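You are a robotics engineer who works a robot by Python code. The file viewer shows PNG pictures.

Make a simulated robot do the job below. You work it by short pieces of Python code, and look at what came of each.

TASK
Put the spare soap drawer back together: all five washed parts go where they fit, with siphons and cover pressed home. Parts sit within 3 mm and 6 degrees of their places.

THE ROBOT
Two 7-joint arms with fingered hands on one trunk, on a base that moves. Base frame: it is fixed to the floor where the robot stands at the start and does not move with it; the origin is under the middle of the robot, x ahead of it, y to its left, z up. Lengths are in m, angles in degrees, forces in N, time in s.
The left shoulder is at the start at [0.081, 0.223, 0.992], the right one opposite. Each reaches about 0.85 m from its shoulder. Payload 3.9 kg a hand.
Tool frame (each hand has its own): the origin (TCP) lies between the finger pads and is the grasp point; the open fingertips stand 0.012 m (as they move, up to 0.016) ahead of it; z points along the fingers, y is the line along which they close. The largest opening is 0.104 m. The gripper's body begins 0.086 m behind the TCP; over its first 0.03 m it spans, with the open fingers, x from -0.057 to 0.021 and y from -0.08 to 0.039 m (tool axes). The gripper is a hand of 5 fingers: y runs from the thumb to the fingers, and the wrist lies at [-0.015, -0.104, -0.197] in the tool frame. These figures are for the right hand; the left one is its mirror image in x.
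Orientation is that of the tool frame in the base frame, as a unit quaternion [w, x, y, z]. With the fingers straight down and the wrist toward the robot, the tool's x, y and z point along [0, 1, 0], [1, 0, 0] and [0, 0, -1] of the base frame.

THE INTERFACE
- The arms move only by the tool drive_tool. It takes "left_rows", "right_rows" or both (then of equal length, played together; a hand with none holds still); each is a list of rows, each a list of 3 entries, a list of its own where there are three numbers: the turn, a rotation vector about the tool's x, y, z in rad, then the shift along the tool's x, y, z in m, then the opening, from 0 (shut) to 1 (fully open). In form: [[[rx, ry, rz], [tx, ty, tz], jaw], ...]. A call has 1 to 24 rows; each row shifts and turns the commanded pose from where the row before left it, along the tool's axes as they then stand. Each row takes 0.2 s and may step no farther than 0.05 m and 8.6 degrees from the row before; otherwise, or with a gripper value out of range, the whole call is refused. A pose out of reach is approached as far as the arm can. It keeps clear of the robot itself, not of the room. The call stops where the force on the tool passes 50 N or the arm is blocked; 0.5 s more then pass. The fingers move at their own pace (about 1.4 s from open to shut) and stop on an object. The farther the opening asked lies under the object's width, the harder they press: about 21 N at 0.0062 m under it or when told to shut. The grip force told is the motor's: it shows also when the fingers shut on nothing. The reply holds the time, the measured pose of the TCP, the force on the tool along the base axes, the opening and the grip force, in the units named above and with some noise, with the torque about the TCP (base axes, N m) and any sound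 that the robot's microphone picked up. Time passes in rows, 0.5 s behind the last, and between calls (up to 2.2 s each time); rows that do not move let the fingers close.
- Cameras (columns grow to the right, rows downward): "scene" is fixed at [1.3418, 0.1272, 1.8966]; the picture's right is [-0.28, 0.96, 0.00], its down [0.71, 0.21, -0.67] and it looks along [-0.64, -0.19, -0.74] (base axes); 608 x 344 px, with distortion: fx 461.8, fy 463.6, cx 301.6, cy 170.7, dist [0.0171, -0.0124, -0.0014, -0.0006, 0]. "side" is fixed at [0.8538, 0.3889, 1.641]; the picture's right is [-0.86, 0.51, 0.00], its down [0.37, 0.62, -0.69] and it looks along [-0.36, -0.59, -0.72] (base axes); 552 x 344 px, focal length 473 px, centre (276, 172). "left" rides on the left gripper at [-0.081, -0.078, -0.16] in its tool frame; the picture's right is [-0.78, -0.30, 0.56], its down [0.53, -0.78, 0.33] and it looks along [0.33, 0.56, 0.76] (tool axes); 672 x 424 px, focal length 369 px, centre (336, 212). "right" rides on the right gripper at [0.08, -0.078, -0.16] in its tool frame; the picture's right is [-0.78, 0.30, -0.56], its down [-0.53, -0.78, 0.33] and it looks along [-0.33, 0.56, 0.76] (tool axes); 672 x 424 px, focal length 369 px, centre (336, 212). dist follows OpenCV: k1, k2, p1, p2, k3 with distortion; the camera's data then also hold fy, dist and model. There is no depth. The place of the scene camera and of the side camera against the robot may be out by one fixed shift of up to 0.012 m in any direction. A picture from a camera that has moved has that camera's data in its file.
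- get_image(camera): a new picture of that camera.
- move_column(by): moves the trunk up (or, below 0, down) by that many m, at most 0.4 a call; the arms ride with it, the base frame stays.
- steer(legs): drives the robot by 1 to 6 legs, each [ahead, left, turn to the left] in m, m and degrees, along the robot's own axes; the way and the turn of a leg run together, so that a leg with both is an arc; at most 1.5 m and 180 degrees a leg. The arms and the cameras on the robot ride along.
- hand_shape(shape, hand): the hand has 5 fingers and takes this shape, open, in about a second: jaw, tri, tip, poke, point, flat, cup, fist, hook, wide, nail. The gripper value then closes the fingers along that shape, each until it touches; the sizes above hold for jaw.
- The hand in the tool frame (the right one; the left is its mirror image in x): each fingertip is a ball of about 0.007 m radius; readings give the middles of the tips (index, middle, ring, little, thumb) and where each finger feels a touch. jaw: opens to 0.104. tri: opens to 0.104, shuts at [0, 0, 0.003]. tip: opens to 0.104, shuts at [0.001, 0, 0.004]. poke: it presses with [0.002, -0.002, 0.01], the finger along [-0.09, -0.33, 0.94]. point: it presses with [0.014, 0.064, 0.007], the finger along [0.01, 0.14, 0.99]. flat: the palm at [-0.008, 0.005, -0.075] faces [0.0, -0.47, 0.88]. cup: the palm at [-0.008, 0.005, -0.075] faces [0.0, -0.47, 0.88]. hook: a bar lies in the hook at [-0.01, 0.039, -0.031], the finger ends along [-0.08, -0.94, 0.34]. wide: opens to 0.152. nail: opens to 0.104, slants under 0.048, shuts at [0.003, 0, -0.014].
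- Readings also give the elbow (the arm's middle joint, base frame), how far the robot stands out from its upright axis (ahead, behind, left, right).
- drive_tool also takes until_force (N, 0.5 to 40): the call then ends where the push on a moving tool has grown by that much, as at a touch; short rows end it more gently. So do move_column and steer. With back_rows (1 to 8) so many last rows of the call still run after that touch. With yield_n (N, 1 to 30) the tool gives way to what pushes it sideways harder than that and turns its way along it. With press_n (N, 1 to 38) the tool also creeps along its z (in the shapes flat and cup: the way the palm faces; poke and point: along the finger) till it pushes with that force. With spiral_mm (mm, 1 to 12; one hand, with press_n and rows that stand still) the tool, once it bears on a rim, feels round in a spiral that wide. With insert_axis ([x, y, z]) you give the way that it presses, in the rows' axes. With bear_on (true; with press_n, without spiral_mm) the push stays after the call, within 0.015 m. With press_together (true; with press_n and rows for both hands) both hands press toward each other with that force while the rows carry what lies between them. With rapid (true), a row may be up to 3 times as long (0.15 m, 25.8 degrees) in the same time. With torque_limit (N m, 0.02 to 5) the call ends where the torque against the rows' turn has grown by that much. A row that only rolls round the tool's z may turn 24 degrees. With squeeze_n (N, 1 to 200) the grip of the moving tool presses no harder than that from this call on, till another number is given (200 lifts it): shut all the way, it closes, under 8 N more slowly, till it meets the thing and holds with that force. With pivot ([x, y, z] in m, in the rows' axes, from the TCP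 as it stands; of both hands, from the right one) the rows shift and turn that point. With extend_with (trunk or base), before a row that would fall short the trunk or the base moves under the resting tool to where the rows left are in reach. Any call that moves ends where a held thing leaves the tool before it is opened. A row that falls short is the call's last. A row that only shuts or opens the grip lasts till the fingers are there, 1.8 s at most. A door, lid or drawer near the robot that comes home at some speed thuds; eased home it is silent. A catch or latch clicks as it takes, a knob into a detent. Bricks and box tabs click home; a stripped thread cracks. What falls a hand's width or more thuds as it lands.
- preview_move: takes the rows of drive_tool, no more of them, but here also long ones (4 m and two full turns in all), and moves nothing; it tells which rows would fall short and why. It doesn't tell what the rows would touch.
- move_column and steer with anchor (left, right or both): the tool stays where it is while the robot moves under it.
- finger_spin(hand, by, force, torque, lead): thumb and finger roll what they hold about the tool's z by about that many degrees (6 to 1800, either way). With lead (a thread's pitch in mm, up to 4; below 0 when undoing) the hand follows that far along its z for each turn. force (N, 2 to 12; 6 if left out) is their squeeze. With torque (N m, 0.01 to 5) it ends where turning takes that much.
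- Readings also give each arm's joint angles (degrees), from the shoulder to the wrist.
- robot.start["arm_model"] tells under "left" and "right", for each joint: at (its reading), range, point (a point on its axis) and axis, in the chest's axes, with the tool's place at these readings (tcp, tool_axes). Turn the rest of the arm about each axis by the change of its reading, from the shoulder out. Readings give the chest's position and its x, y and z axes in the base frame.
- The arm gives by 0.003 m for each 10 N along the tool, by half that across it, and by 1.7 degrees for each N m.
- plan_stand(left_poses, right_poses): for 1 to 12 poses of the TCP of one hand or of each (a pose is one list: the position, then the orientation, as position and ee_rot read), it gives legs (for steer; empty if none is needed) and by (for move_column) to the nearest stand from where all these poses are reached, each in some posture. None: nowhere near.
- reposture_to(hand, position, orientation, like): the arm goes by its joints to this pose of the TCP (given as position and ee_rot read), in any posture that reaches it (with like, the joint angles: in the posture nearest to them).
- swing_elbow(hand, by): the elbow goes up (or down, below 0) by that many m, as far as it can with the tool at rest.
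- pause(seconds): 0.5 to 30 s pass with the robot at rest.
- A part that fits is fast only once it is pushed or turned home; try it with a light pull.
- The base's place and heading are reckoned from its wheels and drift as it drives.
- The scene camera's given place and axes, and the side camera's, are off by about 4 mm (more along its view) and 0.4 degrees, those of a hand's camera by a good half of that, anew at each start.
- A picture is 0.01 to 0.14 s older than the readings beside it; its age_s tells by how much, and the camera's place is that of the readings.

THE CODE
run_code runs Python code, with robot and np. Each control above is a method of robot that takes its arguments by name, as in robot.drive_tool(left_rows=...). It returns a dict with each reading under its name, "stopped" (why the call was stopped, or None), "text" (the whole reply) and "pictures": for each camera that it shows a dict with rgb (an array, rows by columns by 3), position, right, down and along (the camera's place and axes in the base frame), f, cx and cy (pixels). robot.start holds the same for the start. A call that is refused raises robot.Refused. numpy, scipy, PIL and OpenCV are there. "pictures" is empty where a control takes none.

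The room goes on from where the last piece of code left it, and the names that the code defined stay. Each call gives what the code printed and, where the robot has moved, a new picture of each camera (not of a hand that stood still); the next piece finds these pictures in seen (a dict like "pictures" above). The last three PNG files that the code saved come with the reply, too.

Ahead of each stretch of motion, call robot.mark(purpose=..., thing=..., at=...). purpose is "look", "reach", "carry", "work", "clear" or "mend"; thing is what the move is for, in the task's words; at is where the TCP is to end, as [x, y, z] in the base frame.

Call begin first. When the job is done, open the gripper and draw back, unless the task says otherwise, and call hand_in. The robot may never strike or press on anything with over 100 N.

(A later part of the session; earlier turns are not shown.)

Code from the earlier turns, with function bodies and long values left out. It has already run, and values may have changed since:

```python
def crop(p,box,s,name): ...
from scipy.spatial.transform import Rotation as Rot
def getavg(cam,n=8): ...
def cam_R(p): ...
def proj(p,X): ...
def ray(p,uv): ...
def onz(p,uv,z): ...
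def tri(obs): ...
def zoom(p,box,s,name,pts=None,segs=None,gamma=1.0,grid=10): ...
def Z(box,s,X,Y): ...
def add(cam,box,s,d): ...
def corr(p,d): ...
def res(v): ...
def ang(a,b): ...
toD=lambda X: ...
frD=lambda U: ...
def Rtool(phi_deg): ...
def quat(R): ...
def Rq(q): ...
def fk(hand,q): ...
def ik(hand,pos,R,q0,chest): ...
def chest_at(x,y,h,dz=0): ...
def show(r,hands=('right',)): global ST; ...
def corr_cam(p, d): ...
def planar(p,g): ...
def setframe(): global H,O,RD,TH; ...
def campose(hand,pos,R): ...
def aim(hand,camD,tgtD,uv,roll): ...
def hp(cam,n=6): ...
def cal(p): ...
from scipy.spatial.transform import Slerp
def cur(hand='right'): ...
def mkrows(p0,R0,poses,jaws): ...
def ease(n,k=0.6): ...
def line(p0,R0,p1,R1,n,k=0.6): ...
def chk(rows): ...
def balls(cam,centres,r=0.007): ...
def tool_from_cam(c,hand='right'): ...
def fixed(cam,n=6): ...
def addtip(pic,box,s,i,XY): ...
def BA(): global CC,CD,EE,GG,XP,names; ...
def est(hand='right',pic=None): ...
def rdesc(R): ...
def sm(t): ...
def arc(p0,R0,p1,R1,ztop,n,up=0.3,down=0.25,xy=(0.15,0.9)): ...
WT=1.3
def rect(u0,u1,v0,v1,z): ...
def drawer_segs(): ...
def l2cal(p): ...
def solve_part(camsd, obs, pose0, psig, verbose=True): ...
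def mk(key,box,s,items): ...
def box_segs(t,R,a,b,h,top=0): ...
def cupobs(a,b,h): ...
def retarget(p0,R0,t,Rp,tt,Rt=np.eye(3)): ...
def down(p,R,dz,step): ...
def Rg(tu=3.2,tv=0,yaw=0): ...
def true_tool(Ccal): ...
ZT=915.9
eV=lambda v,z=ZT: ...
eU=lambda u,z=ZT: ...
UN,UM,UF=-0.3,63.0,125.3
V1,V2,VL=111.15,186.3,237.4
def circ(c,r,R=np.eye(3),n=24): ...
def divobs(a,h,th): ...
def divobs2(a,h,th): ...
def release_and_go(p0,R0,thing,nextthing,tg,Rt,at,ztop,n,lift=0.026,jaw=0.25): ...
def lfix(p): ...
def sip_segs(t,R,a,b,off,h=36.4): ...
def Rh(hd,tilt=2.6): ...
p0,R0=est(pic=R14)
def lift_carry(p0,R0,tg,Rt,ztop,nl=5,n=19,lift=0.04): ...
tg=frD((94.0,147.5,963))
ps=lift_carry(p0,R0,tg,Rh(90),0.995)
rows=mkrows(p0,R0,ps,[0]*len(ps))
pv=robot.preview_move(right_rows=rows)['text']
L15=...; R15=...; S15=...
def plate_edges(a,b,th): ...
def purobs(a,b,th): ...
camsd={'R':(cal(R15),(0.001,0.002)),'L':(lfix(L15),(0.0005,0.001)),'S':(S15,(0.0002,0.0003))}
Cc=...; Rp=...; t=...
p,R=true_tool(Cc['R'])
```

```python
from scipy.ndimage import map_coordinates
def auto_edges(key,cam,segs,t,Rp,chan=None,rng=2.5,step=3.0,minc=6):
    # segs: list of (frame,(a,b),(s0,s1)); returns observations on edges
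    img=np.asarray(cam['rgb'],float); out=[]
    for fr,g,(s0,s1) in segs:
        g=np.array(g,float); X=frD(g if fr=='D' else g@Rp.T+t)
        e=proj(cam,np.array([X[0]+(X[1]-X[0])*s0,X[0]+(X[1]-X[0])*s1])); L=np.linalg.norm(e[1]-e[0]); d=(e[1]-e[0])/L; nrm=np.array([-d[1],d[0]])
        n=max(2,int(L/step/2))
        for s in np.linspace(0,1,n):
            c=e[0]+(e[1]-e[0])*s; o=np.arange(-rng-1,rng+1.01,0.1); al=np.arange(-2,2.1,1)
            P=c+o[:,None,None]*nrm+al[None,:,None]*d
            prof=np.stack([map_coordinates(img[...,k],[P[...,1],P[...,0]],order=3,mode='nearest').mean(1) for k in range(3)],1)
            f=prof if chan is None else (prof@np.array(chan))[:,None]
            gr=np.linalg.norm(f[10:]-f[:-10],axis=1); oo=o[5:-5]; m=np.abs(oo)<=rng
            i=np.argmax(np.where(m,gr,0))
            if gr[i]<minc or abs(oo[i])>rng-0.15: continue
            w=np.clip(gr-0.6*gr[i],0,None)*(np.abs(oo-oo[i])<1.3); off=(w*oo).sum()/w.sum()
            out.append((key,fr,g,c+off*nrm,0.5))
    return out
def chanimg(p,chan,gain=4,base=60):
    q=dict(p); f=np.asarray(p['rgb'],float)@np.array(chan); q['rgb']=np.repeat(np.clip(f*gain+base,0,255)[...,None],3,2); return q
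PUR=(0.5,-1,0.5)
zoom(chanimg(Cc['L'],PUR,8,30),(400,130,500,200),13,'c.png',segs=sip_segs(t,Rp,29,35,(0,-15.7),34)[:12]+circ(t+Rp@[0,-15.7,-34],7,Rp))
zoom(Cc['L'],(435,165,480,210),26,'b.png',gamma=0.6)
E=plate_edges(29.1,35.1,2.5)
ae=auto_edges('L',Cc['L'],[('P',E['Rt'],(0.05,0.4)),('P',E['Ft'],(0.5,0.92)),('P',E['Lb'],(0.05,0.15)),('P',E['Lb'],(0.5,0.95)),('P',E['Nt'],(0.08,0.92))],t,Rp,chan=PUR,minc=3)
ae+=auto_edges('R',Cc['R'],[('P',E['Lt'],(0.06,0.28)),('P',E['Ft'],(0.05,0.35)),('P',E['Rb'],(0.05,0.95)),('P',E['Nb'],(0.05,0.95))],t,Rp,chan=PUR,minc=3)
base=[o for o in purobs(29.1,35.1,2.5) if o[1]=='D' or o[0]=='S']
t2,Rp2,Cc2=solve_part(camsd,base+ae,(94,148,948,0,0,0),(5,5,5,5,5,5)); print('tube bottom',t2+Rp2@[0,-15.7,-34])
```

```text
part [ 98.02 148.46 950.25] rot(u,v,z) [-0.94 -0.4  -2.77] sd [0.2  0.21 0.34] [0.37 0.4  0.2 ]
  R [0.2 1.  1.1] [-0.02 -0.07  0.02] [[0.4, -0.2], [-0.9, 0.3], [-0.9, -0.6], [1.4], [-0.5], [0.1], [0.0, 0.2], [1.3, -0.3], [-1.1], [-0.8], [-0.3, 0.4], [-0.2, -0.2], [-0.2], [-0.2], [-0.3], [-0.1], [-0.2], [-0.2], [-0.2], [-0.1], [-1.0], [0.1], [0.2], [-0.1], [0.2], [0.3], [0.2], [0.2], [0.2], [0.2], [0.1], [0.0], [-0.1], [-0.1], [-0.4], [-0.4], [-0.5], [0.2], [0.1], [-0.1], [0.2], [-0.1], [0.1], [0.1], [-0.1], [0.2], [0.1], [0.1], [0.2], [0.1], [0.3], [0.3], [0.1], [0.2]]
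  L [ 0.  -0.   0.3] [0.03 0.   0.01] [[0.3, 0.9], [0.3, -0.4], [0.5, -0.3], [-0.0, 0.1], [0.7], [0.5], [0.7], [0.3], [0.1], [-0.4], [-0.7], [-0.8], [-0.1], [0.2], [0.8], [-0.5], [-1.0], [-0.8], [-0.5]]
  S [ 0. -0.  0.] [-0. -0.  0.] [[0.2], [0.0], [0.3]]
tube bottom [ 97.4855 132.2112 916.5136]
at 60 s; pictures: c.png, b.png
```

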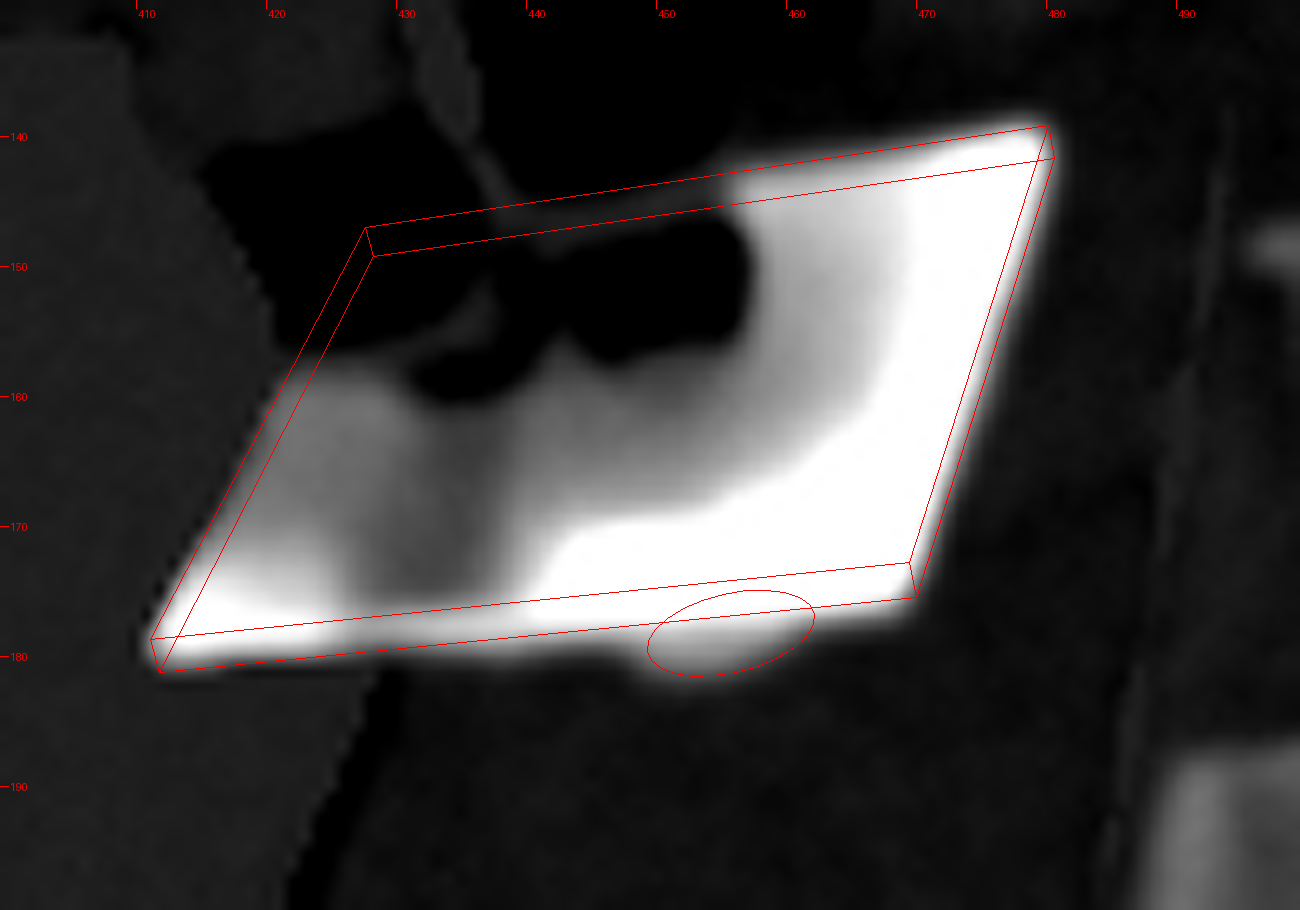

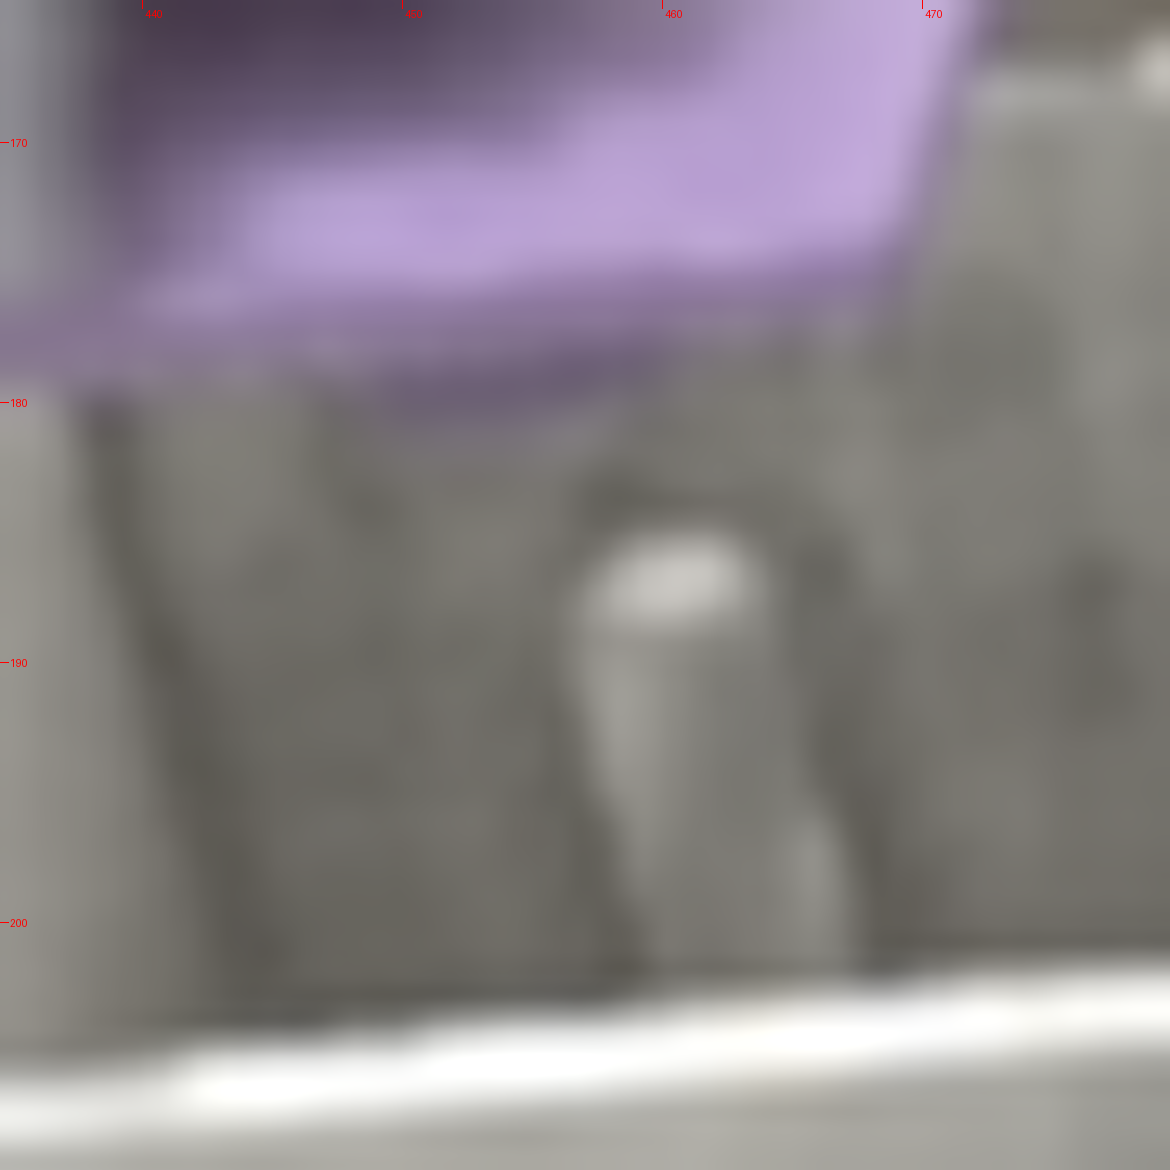

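```python
t=np.array([97.9,148.35,950.5]); Rp=Rot.from_rotvec(np.radians([-1.2,-0.5,-2.8])).as_matrix()
p0,R0=true_tool(Cc2['R'])
p1,R1=retarget(p0,R0,t,Rp,(94.2,148.75,943.0))
ps=line(p0,R0,p1,R1,3,0.3)+down(p1,R1,0.006,0.002)+down(p1-[0,0,0.006],R1,0.036,0.004)
rows=mkrows(p0,R0,ps,[0]*len(ps)); print(toD(p1),rdesc(R1)); dzp=toD(p1)[2]-943.0
robot.mark(purpose='carry',thing='purple siphon',at=[float(x) for x in p1-[0,0,0.036]])
r=robot.drive_tool(right_rows=rows,until_force=4); show(r); print([l for l in r['text'].split('\n') if not l.startswith(('left','right','chest','trunk','robot','stands'))])
R16=hp('right'); L16=hp('left'); p0,R0=est(pic=R16); print(toD(p0),rdesc(R0),'plate z',toD(p0)[2]-dzp)
zoom(cal(R16),(195,150,400,400),5,'a.png',gamma=0.7,segs=drawer_segs())
zoom(lfix(L16),(400,130,500,230),11,'c.png',gamma=0.8)
```

```text
[ 93.6903 146.9387 956.0488] heading-H 92.68 tilt_u 3.91 tilt_v 0.36
t 62.4 stopped stopped in row 9 (right hand): the force on the tool changed by as much as was asked; the commanded pose now lies on the row's line, as far along as the tool got
right pos [ 90.9 146.7 950.5] F [-0.8, 0.3, -0.5] M [0.01, 0.01, 0.03] w 0.0 grip 21.3 q [97.3, 25.8, -50.9, 92.0, 103.1, -89.3, -24.2]
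['time_s: 62.4', "stopped in row 9 (right hand): the force on the tool changed by as much as was asked; the commanded pose now lies on the row's line, as far along as the tool got"]
[ 91.9431 146.865  949.8645] heading-H 92.90 tilt_u 3.86 tilt_v 0.58 plate z 936.8157969001387
at 62 s; pictures: scene, right, side, a.png, c.png
```

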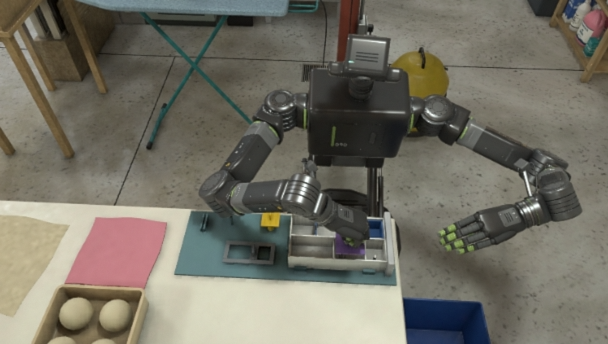

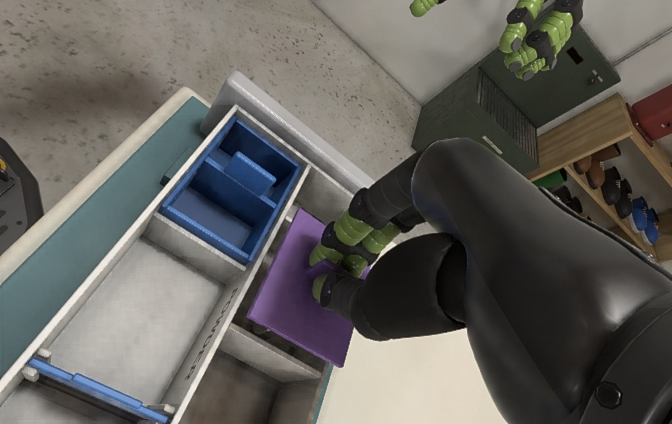

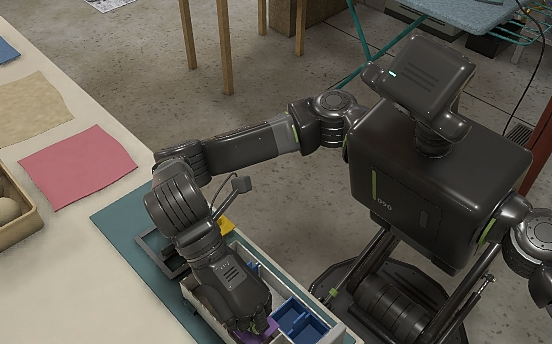

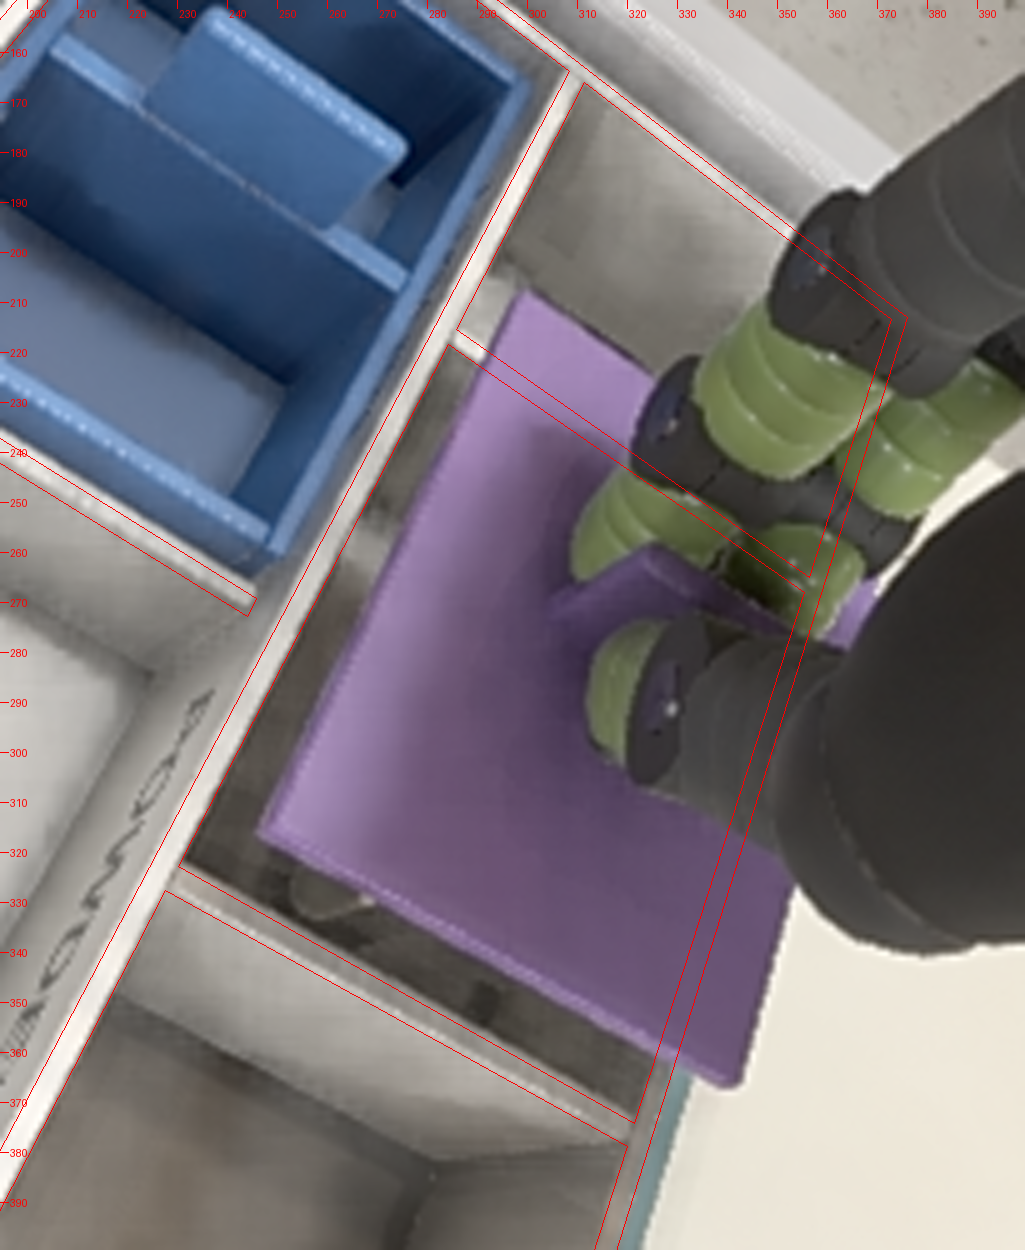

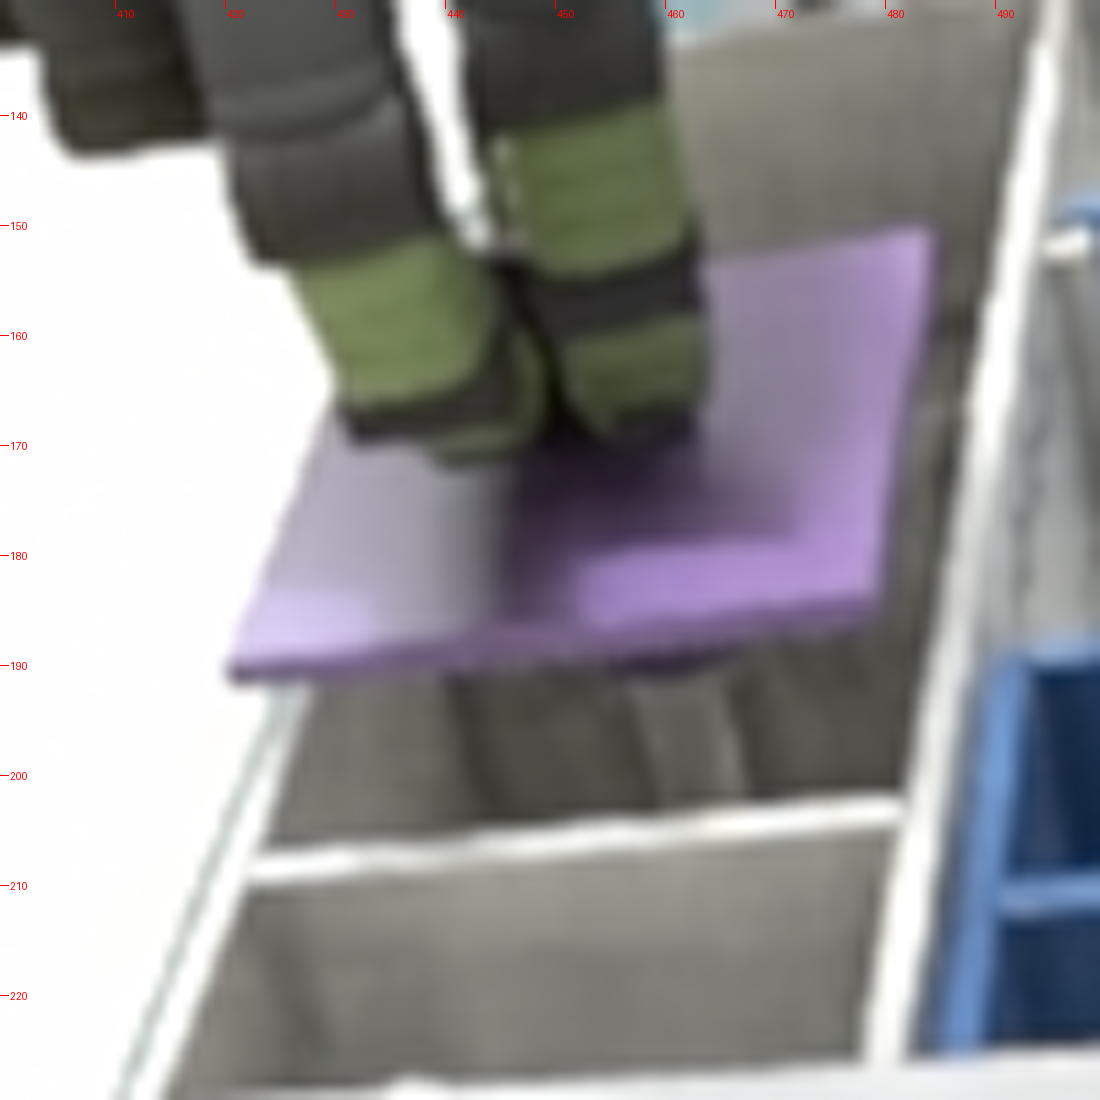

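```python
def wall_center_obs(key,cam,segs,rng=2.5,step=8):
    # centre lines of bright wall tops
    img=np.asarray(cam['rgb'],float).mean(2); out=[]
    for g,(s0,s1) in segs:
        g=np.array(g,float); X=frD(g); e=proj(cam,np.array([X[0]+(X[1]-X[0])*s0,X[0]+(X[1]-X[0])*s1])); L=np.linalg.norm(e[1]-e[0]); d=(e[1]-e[0])/L; nrm=np.array([-d[1],d[0]])
        for s in np.linspace(0,1,max(2,int(L/step))):
            c=e[0]+(e[1]-e[0])*s
            if not(4<c[0]<img.shape[1]-5 and 4<c[1]<img.shape[0]-5): continue
            o=np.arange(-6,6.01,0.1); P=c+o[:,None,None]*nrm+np.arange(-2,2.1,1)[None,:,None]*d
            f=map_coordinates(img,[P[...,1],P[...,0]],order=3,mode='nearest').mean(1); gr=f[10:]-f[:-10]; oo=o[5:-5]
            i=np.argmax(gr); j=np.argmin(gr)
            if gr[i]<12 or gr[j]>-12 or not(0.8<oo[j]-oo[i]<6): continue
            off=(oo[i]+oo[j])/2
            if abs(off)<rng: out.append((key,'D',g,c+off*nrm,0.5))
    return out
def seg_u(u,v0,v1): return (((u,v0,ZT),(u,v1,ZT)),(0,1))
def seg_v(v,u0,u1,z=None): z=ZT if z is None else z; return (((u0,v,z),(u1,v,z)),(0,1))
def brief(camsd,obs,pose0,psig):
    t,Rp,Cc=solve_part(camsd,obs,pose0,psig,verbose=False)
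    print('part',t.round(2),'rot',np.degrees(Rot.from_matrix(Rp).as_rotvec()).round(2),{k:(sum(o[0]==k and o[1]=='D' for o in obs),sum(o[0]==k and o[1]=='P' for o in obs)) for k in camsd}); return t,Rp,Cc
Lbase=[o for o in purobs(29.1,35.1,2.5) if o[1]=='D' and o[0]=='L'][1:]
camsd={'R':(cal(R16),(0.001,0.002)),'L':(lfix(L16),(0.0005,0.001))}
t=np.array([93.5,148.75,937.5]); Rp=np.eye(3); Cc={k:v[0] for k,v in camsd.items()}
for it in range(3):
    ob=wall_center_obs('R',Cc['R'],[seg_u(UN,72,232),seg_u(UM,72,232),seg_v(VL,5,58),seg_v(VL,68,100),seg_v(V2,65,68)])
    ob+=mk('R',(195,150),5,[('D',(UM+WT,V1+WT,ZT),(183,864)),('D',(UF-WT,V1+WT,ZT),(640,1118)),('D',eU(UF+WT),(640,1175))])
    ob+=auto_edges('L',Cc['L'],[('P',E['Rt'],(0.05,0.35)),('P',E['Ft'],(0.55,0.92)),('P',E['Lb'],(0.05,0.15)),('P',E['Lb'],(0.5,0.95)),('P',E['Nt'],(0.08,0.92))],t,Rp,chan=PUR,minc=3)
    ob+=auto_edges('R',Cc['R'],[('P',E['Lt'],(0.06,0.28)),('P',E['Ft'],(0.05,0.35)),('P',E['Rb'],(0.05,0.95)),('P',E['Nb'],(0.05,0.95))],t,Rp,chan=PUR,minc=3)
    t,Rp,Cc=brief(camsd,ob+Lbase,(93.5,148.75,937.5,0,0,0),(3,3,3,1,1,1))
print('tube bottom',t+Rp@[0,-15.7,-34]); p,R=true_tool(Cc['R']); print(toD(p),rdesc(R))
zoom(Cc['R'],(195,150,400,400),5,'a.png',gamma=0.7,segs=drawer_segs()+sip_segs(t,Rp,29.1,35.1,(0,-15.7),34)+circ((94.1,133.1,905),3.7)+circ((94.1,133.1,870),3.7))
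zoom(Cc['L'],(435,165,490,215),22,'b.png',gamma=0.6,segs=circ(t+Rp@[0,-15.7,-34],7,Rp)+[(frD((94.1+s,133.1,905)),frD((94.1+s,133.1,870))) for s in(-3.7,3.7)])
```

```text
part [ 94.02 148.15 936.53] rot [0.15 0.2  0.85] {'R': (66, 41), 'L': (3, 14)}
part [ 94.02 148.14 936.49] rot [0.13 0.33 0.89] {'R': (66, 41), 'L': (3, 14)}
part [ 94.02 148.15 936.49] rot [0.13 0.33 0.88] {'R': (66, 41), 'L': (3, 14)}
tube bottom [ 94.0594 132.5207 902.4516]
[ 93.4039 146.4326 949.3377] heading-H 92.88 tilt_u 3.81 tilt_v 0.57
at 62 s; pictures: a.png, b.png
```

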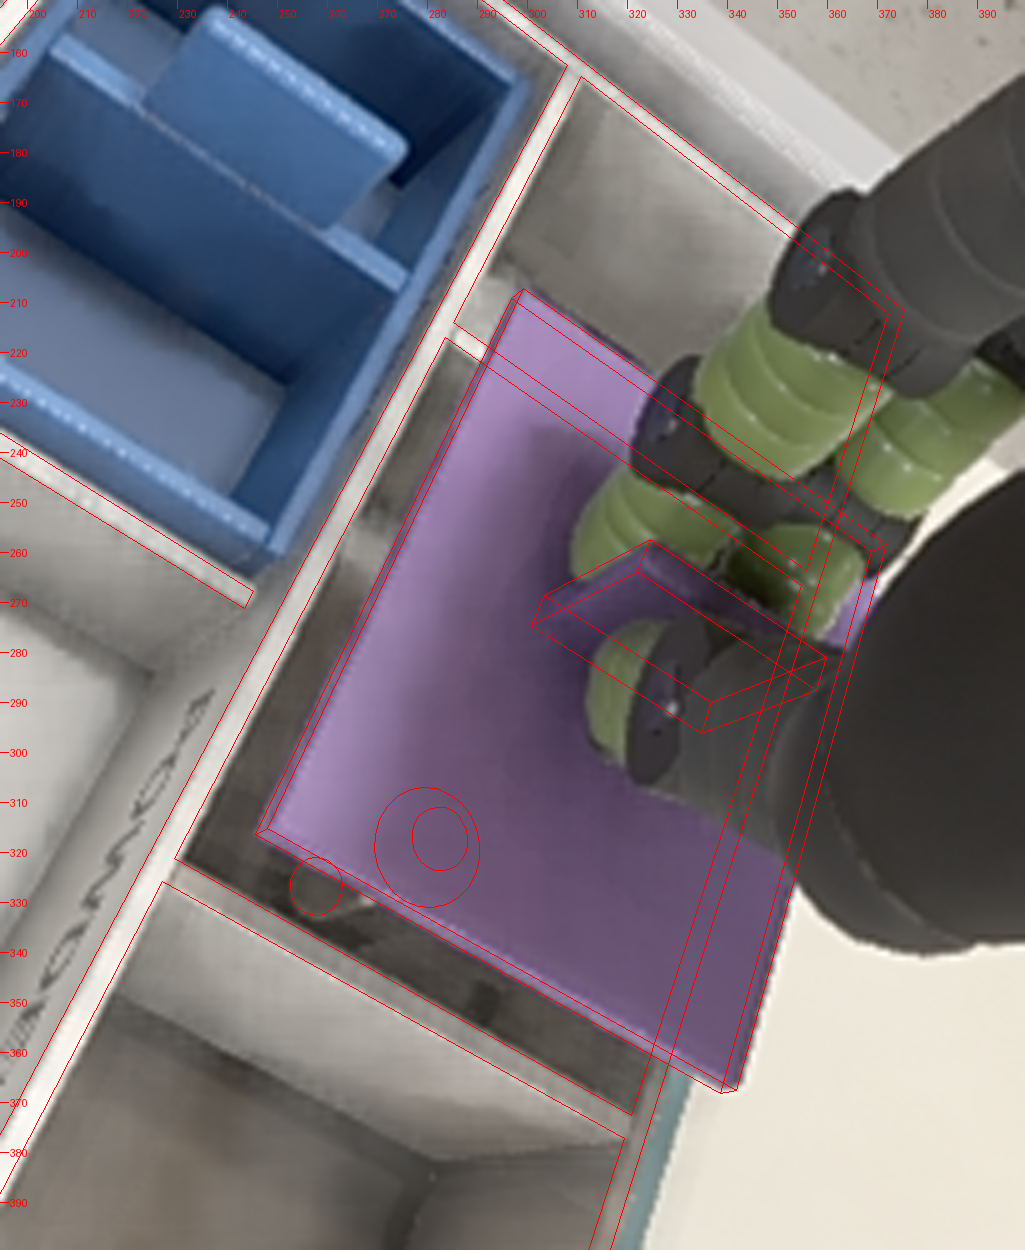

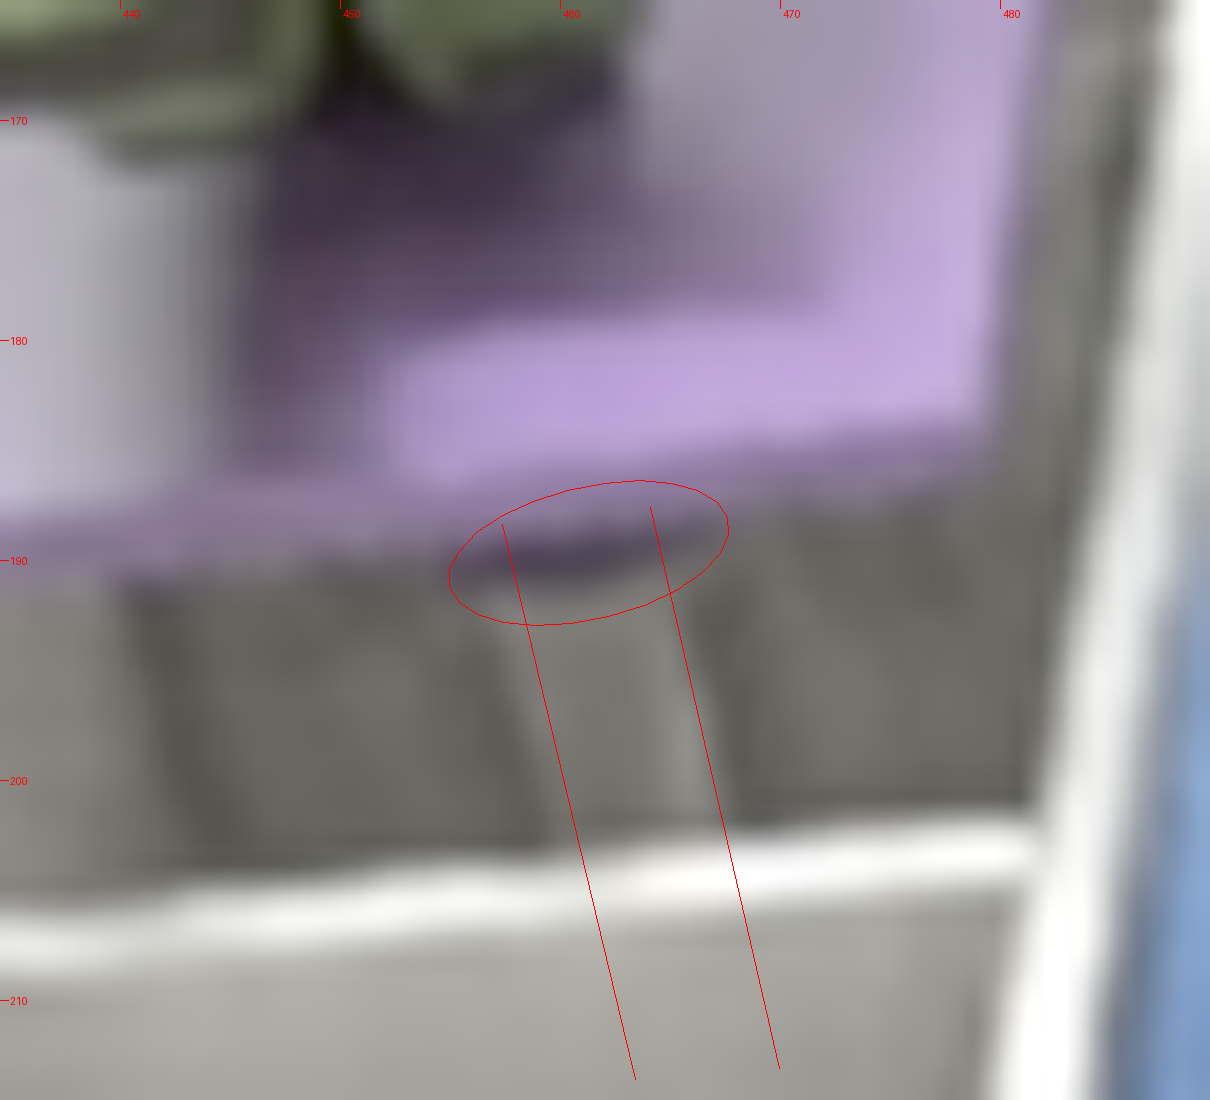

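```python
def extra(r): print([l for l in r['text'].split('\n') if not l.startswith(('left','right','chest','trunk','robot','stands','time'))])
p0,R0=true_tool(Cc['R']); dzp=toD(p0)[2]-t[2]
p1,R1=retarget(p0,R0,t,Rp,(94.15,149.0,936.9),Rot.from_rotvec([0,0,np.radians(0.3)]).as_matrix())
ps=[(p1,R1)]+down(p1,R1,0.006,0.0015)+down(p1-[0,0,0.006],R1,0.028,0.004)
rows=mkrows(p0,R0,ps,[0]*len(ps))
r=robot.drive_tool(right_rows=rows,until_force=3); show(r); extra(r)
R17=hp('right'); L17=hp('left'); p0,R0=est(pic=R17); print(toD(p0),rdesc(R0),'plate z',toD(p0)[2]-dzp)
zoom(cal(R17),(195,150,400,400),5,'a.png',gamma=0.7,segs=drawer_segs())
zoom(lfix(L17),(400,130,500,230),11,'c.png',gamma=0.8)
```

```text
t 65.4 stopped stopped in row 12 (right hand): the force on the tool changed by as much as was asked; the commanded pose now lies on the row's line, as far along as the tool got
right pos [ 92.4 148.3 922.6] F [-0.6, 0.1, -0.6] M [-0.02, 0.02, -0.04] w 0.0 grip 21.1 q [94.0, 26.8, -51.6, 94.6, 100.7, -87.1, -24.5]
['heard: snap', "stopped in row 12 (right hand): the force on the tool changed by as much as was asked; the commanded pose now lies on the row's line, as far along as the tool got"]
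[ 92.9503 147.0045 922.5723] heading-H 92.42 tilt_u 3.83 tilt_v 0.18 plate z 909.7206105685468
at 66 s; pictures: scene, right, side, a.png, c.png
```

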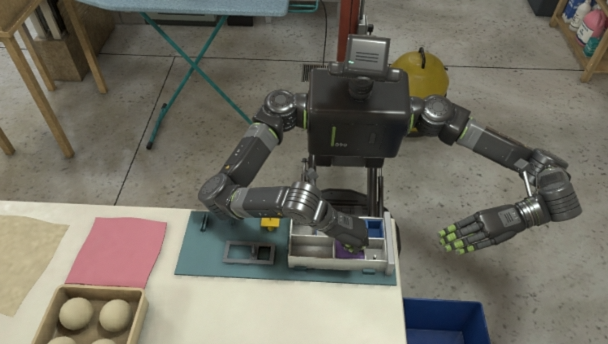

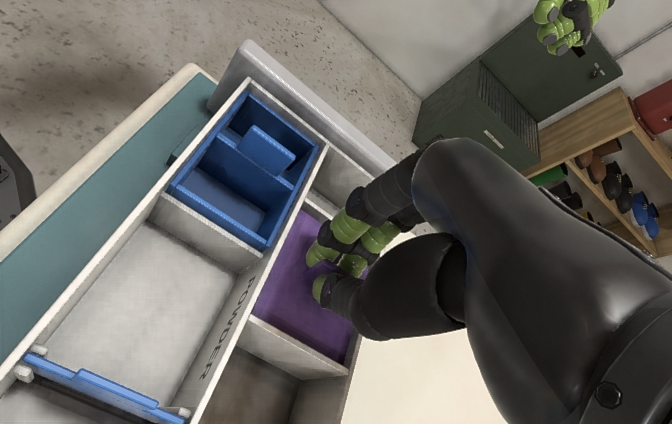

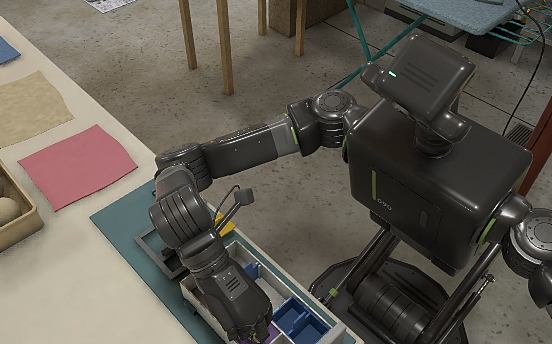

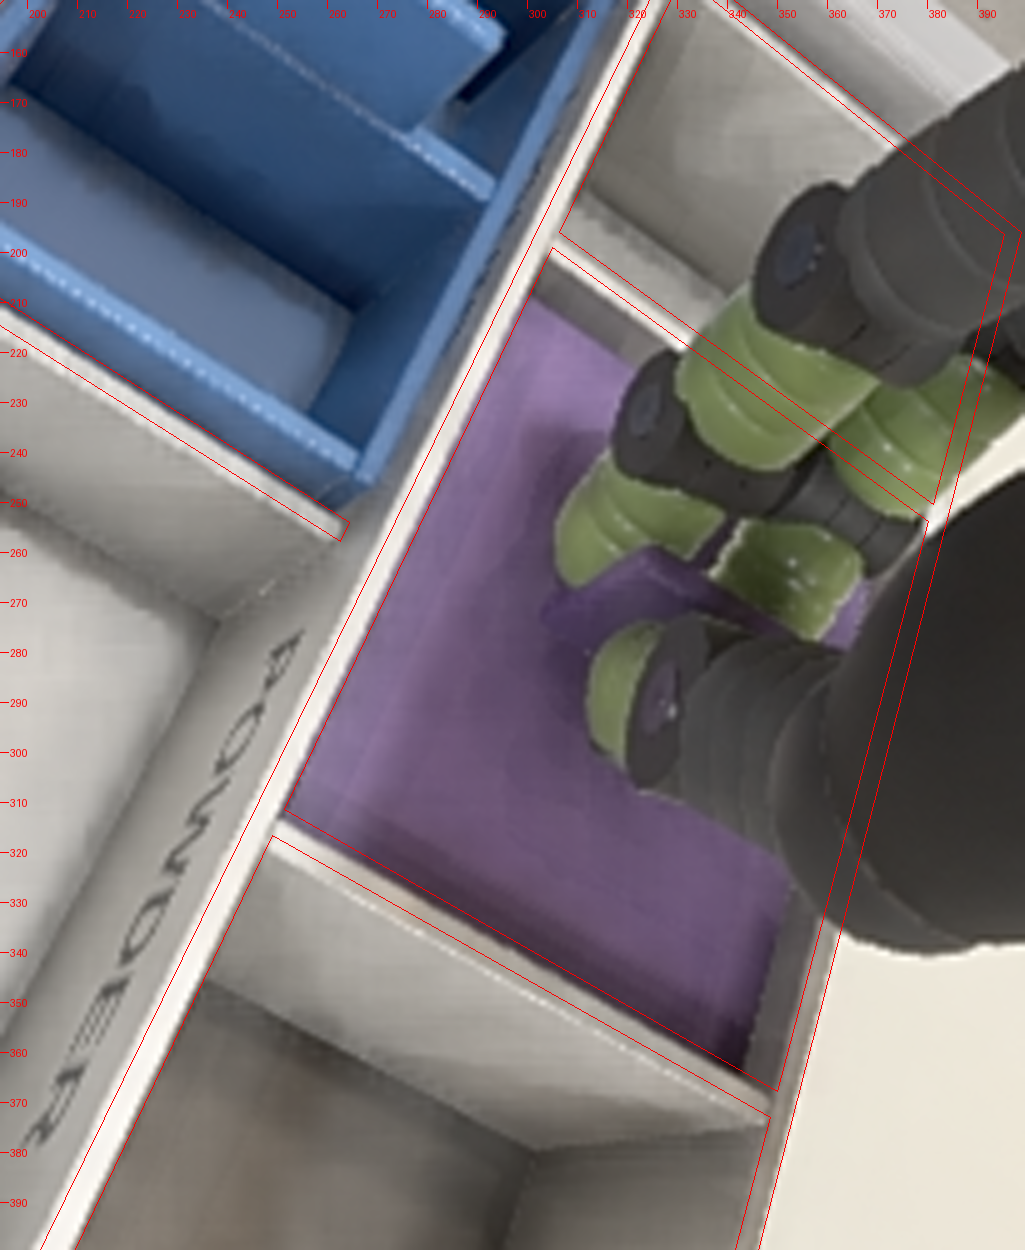

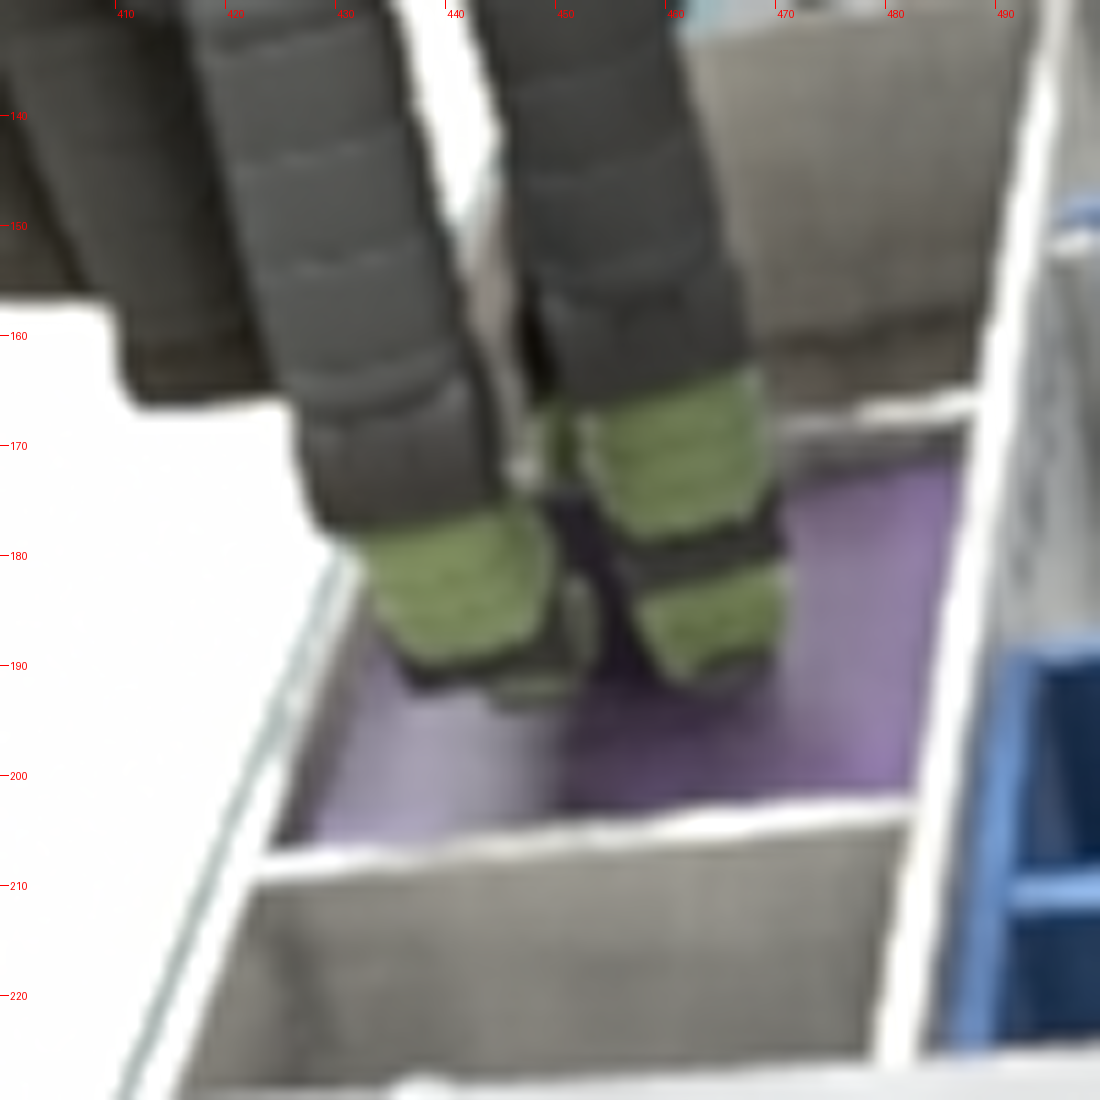

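```python
def press(p0,R0,dist,force,step=0.001,thing='',**kw):
    ps=down(p0,R0,dist,step); rows=mkrows(p0,R0,ps,[0]*len(ps))
    r=robot.drive_tool(right_rows=rows,until_force=force,**kw); show(r); extra(r); print(r.get('right_touch')); return r
robot.mark(purpose='work',thing='purple siphon',at=[float(x) for x in p0-[0,0,0.002]])
r=press(p0,R0,0.0105,14,0.0015)
R18=hp('right'); L18=hp('left'); p0,R0=est(pic=R18); print(toD(p0),rdesc(R0))
zoom(cal(R18),(195,150,400,400),5,'a.png',gamma=0.7,segs=drawer_segs())
zoom(lfix(L18),(400,130,500,230),11,'c.png',gamma=0.8)
```

```text
t 67.4 stopped stopped in row 7 (right hand): the force on the tool changed by as much as was asked; the commanded pose now lies on the row's line, as far along as the tool got
right pos [ 92.4 148.4 922.3] F [0.8, 0.8, 2.4] M [-0.01, -0.02, -0.02] w 0.0 grip 21.2 q [93.8, 26.8, -51.4, 94.6, 100.6, -87.1, -24.5]
["stopped in row 7 (right hand): the force on the tool changed by as much as was asked; the commanded pose now lies on the row's line, as far along as the tool got"]
[[0.0096, 0.003, 0.0039], [-0.0094, 0.0018, 0.0035], None, None, [-0.0014, -0.0014, 0.0034]]
[ 92.9681 147.1648 922.2493] heading-H 92.43 tilt_u 3.85 tilt_v 0.10
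at 67 s; pictures: scene, side, a.png, c.png
```

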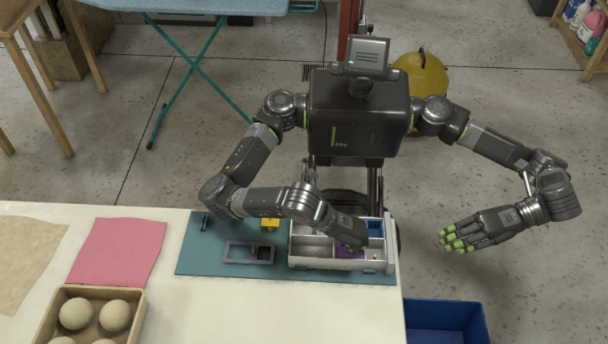

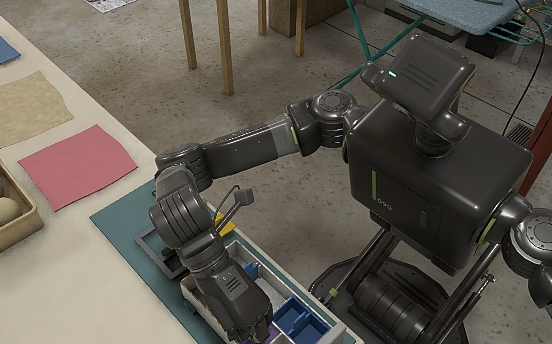

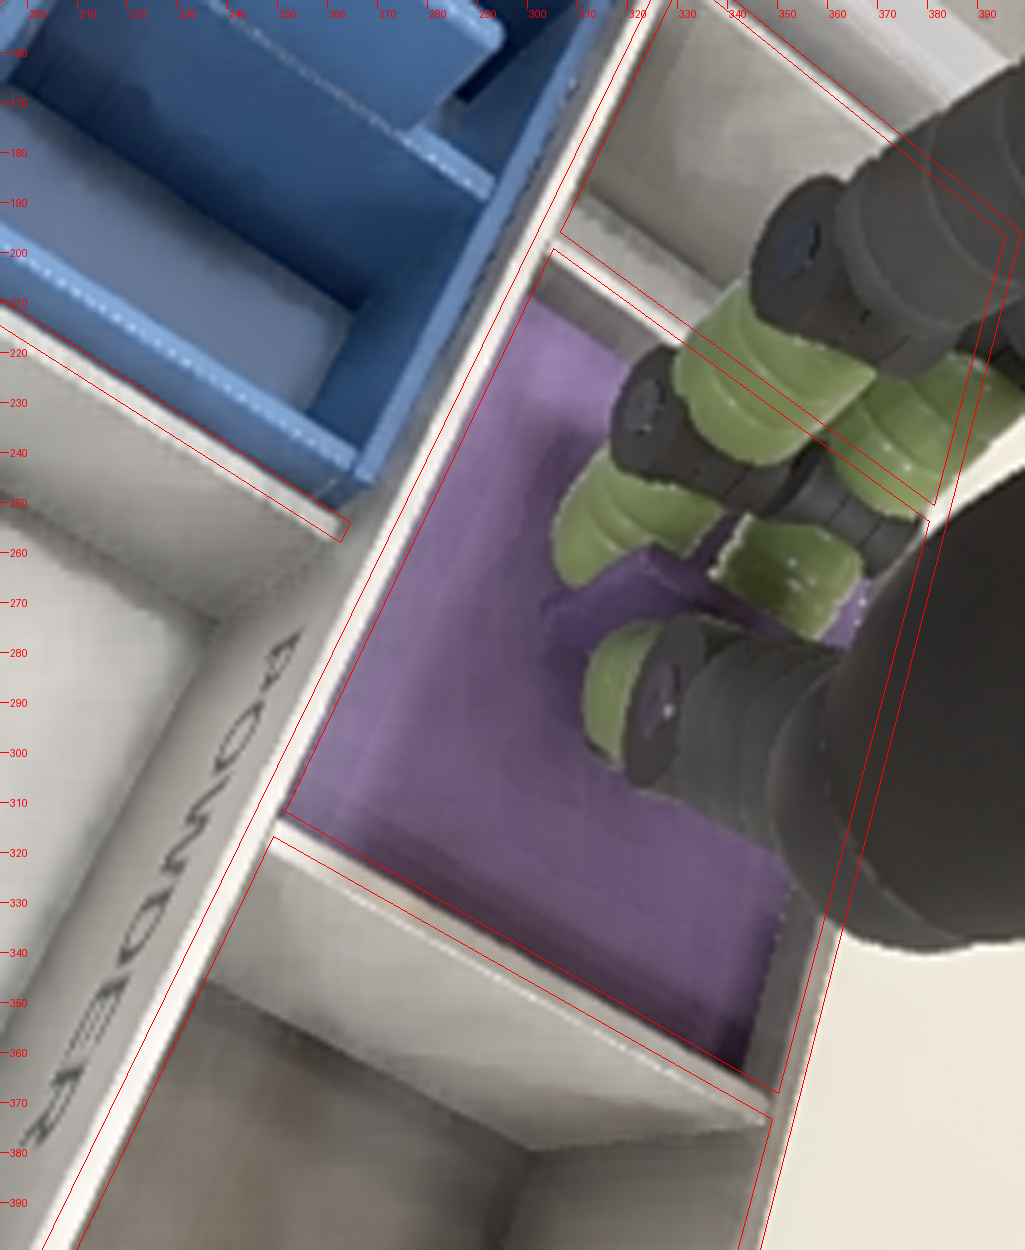

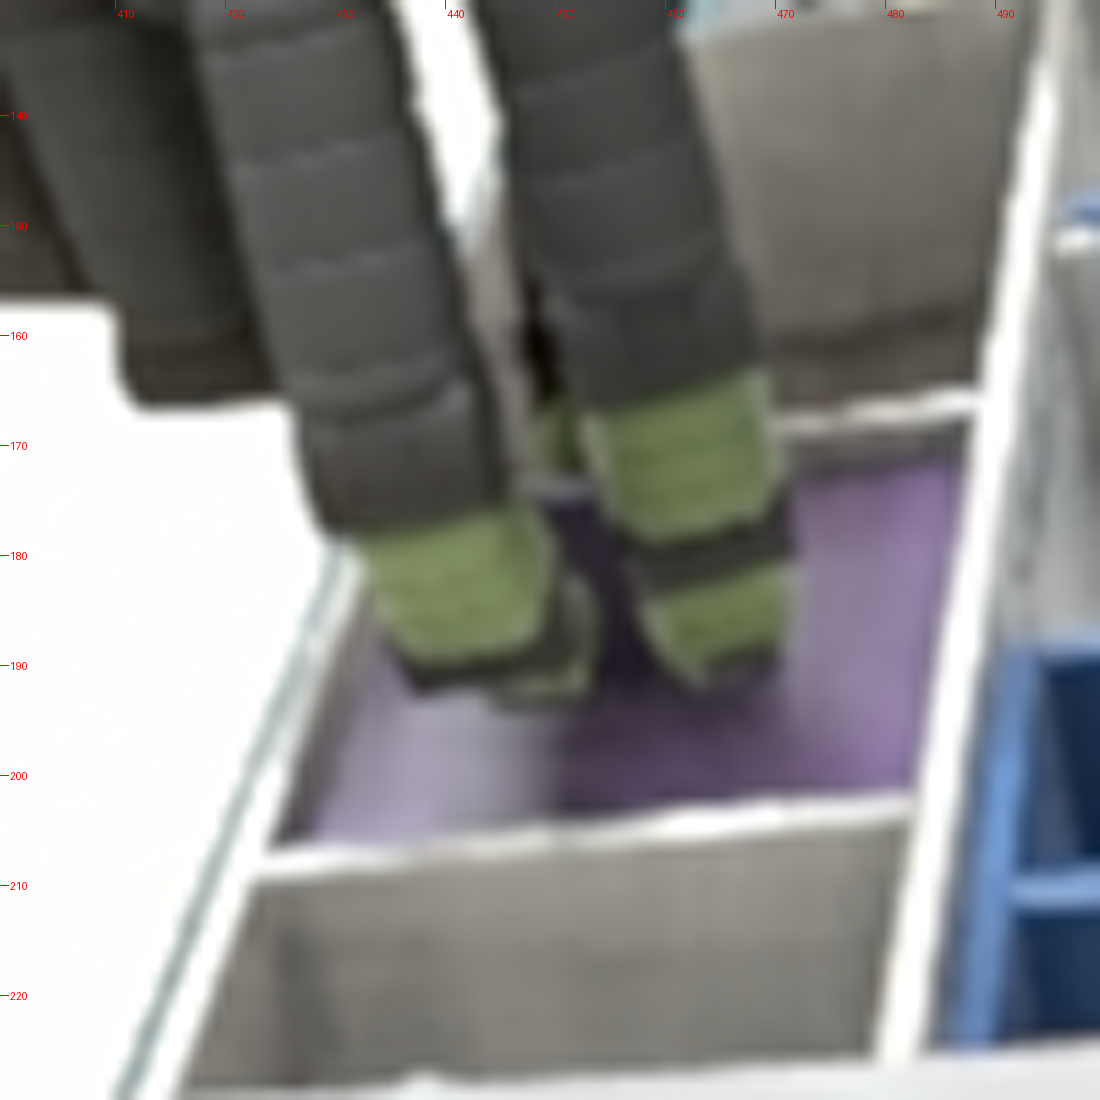

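```python
def pull(p0,R0,d=0.002):
    ps=down(p0,R0,-d,0.001); rows=mkrows(p0,R0,ps,[0]*len(ps))+[[[0,0,0],[0,0,0],0]]*3
    r=robot.drive_tool(right_rows=rows); show(r); extra(r); print([l for l in r['text'].split('\n') if 'mean' in l]); return r
robot.mark(purpose='work',thing='purple siphon',at=[float(x) for x in p0+[0,0,0.002]])
r=pull(p0,R0,0.002)
R19=hp('right'); L19=hp('left'); p0,R0=est(pic=R19); print(toD(p0),rdesc(R0))
zoom(lfix(L19),(400,130,500,230),11,'c.png',gamma=0.8)
```

```text
t 68.5 stopped None
right pos [ 90.7 148.  923.4] F [1.8, -0.3, -2.4] M [0.01, 0.0, -0.04] w 0.0 grip 21.2 q [94.0, 26.6, -51.5, 94.6, 100.5, -87.2, -24.4]
[]
['left_mean force: [-0.23, -0.22, 0.03]', 'right_mean force: [1.27, -0.71, -1.54]']
[ 92.2182 147.2147 923.4868] heading-H 92.48 tilt_u 3.79 tilt_v 0.12
at 69 s; pictures: scene, side, c.png
```

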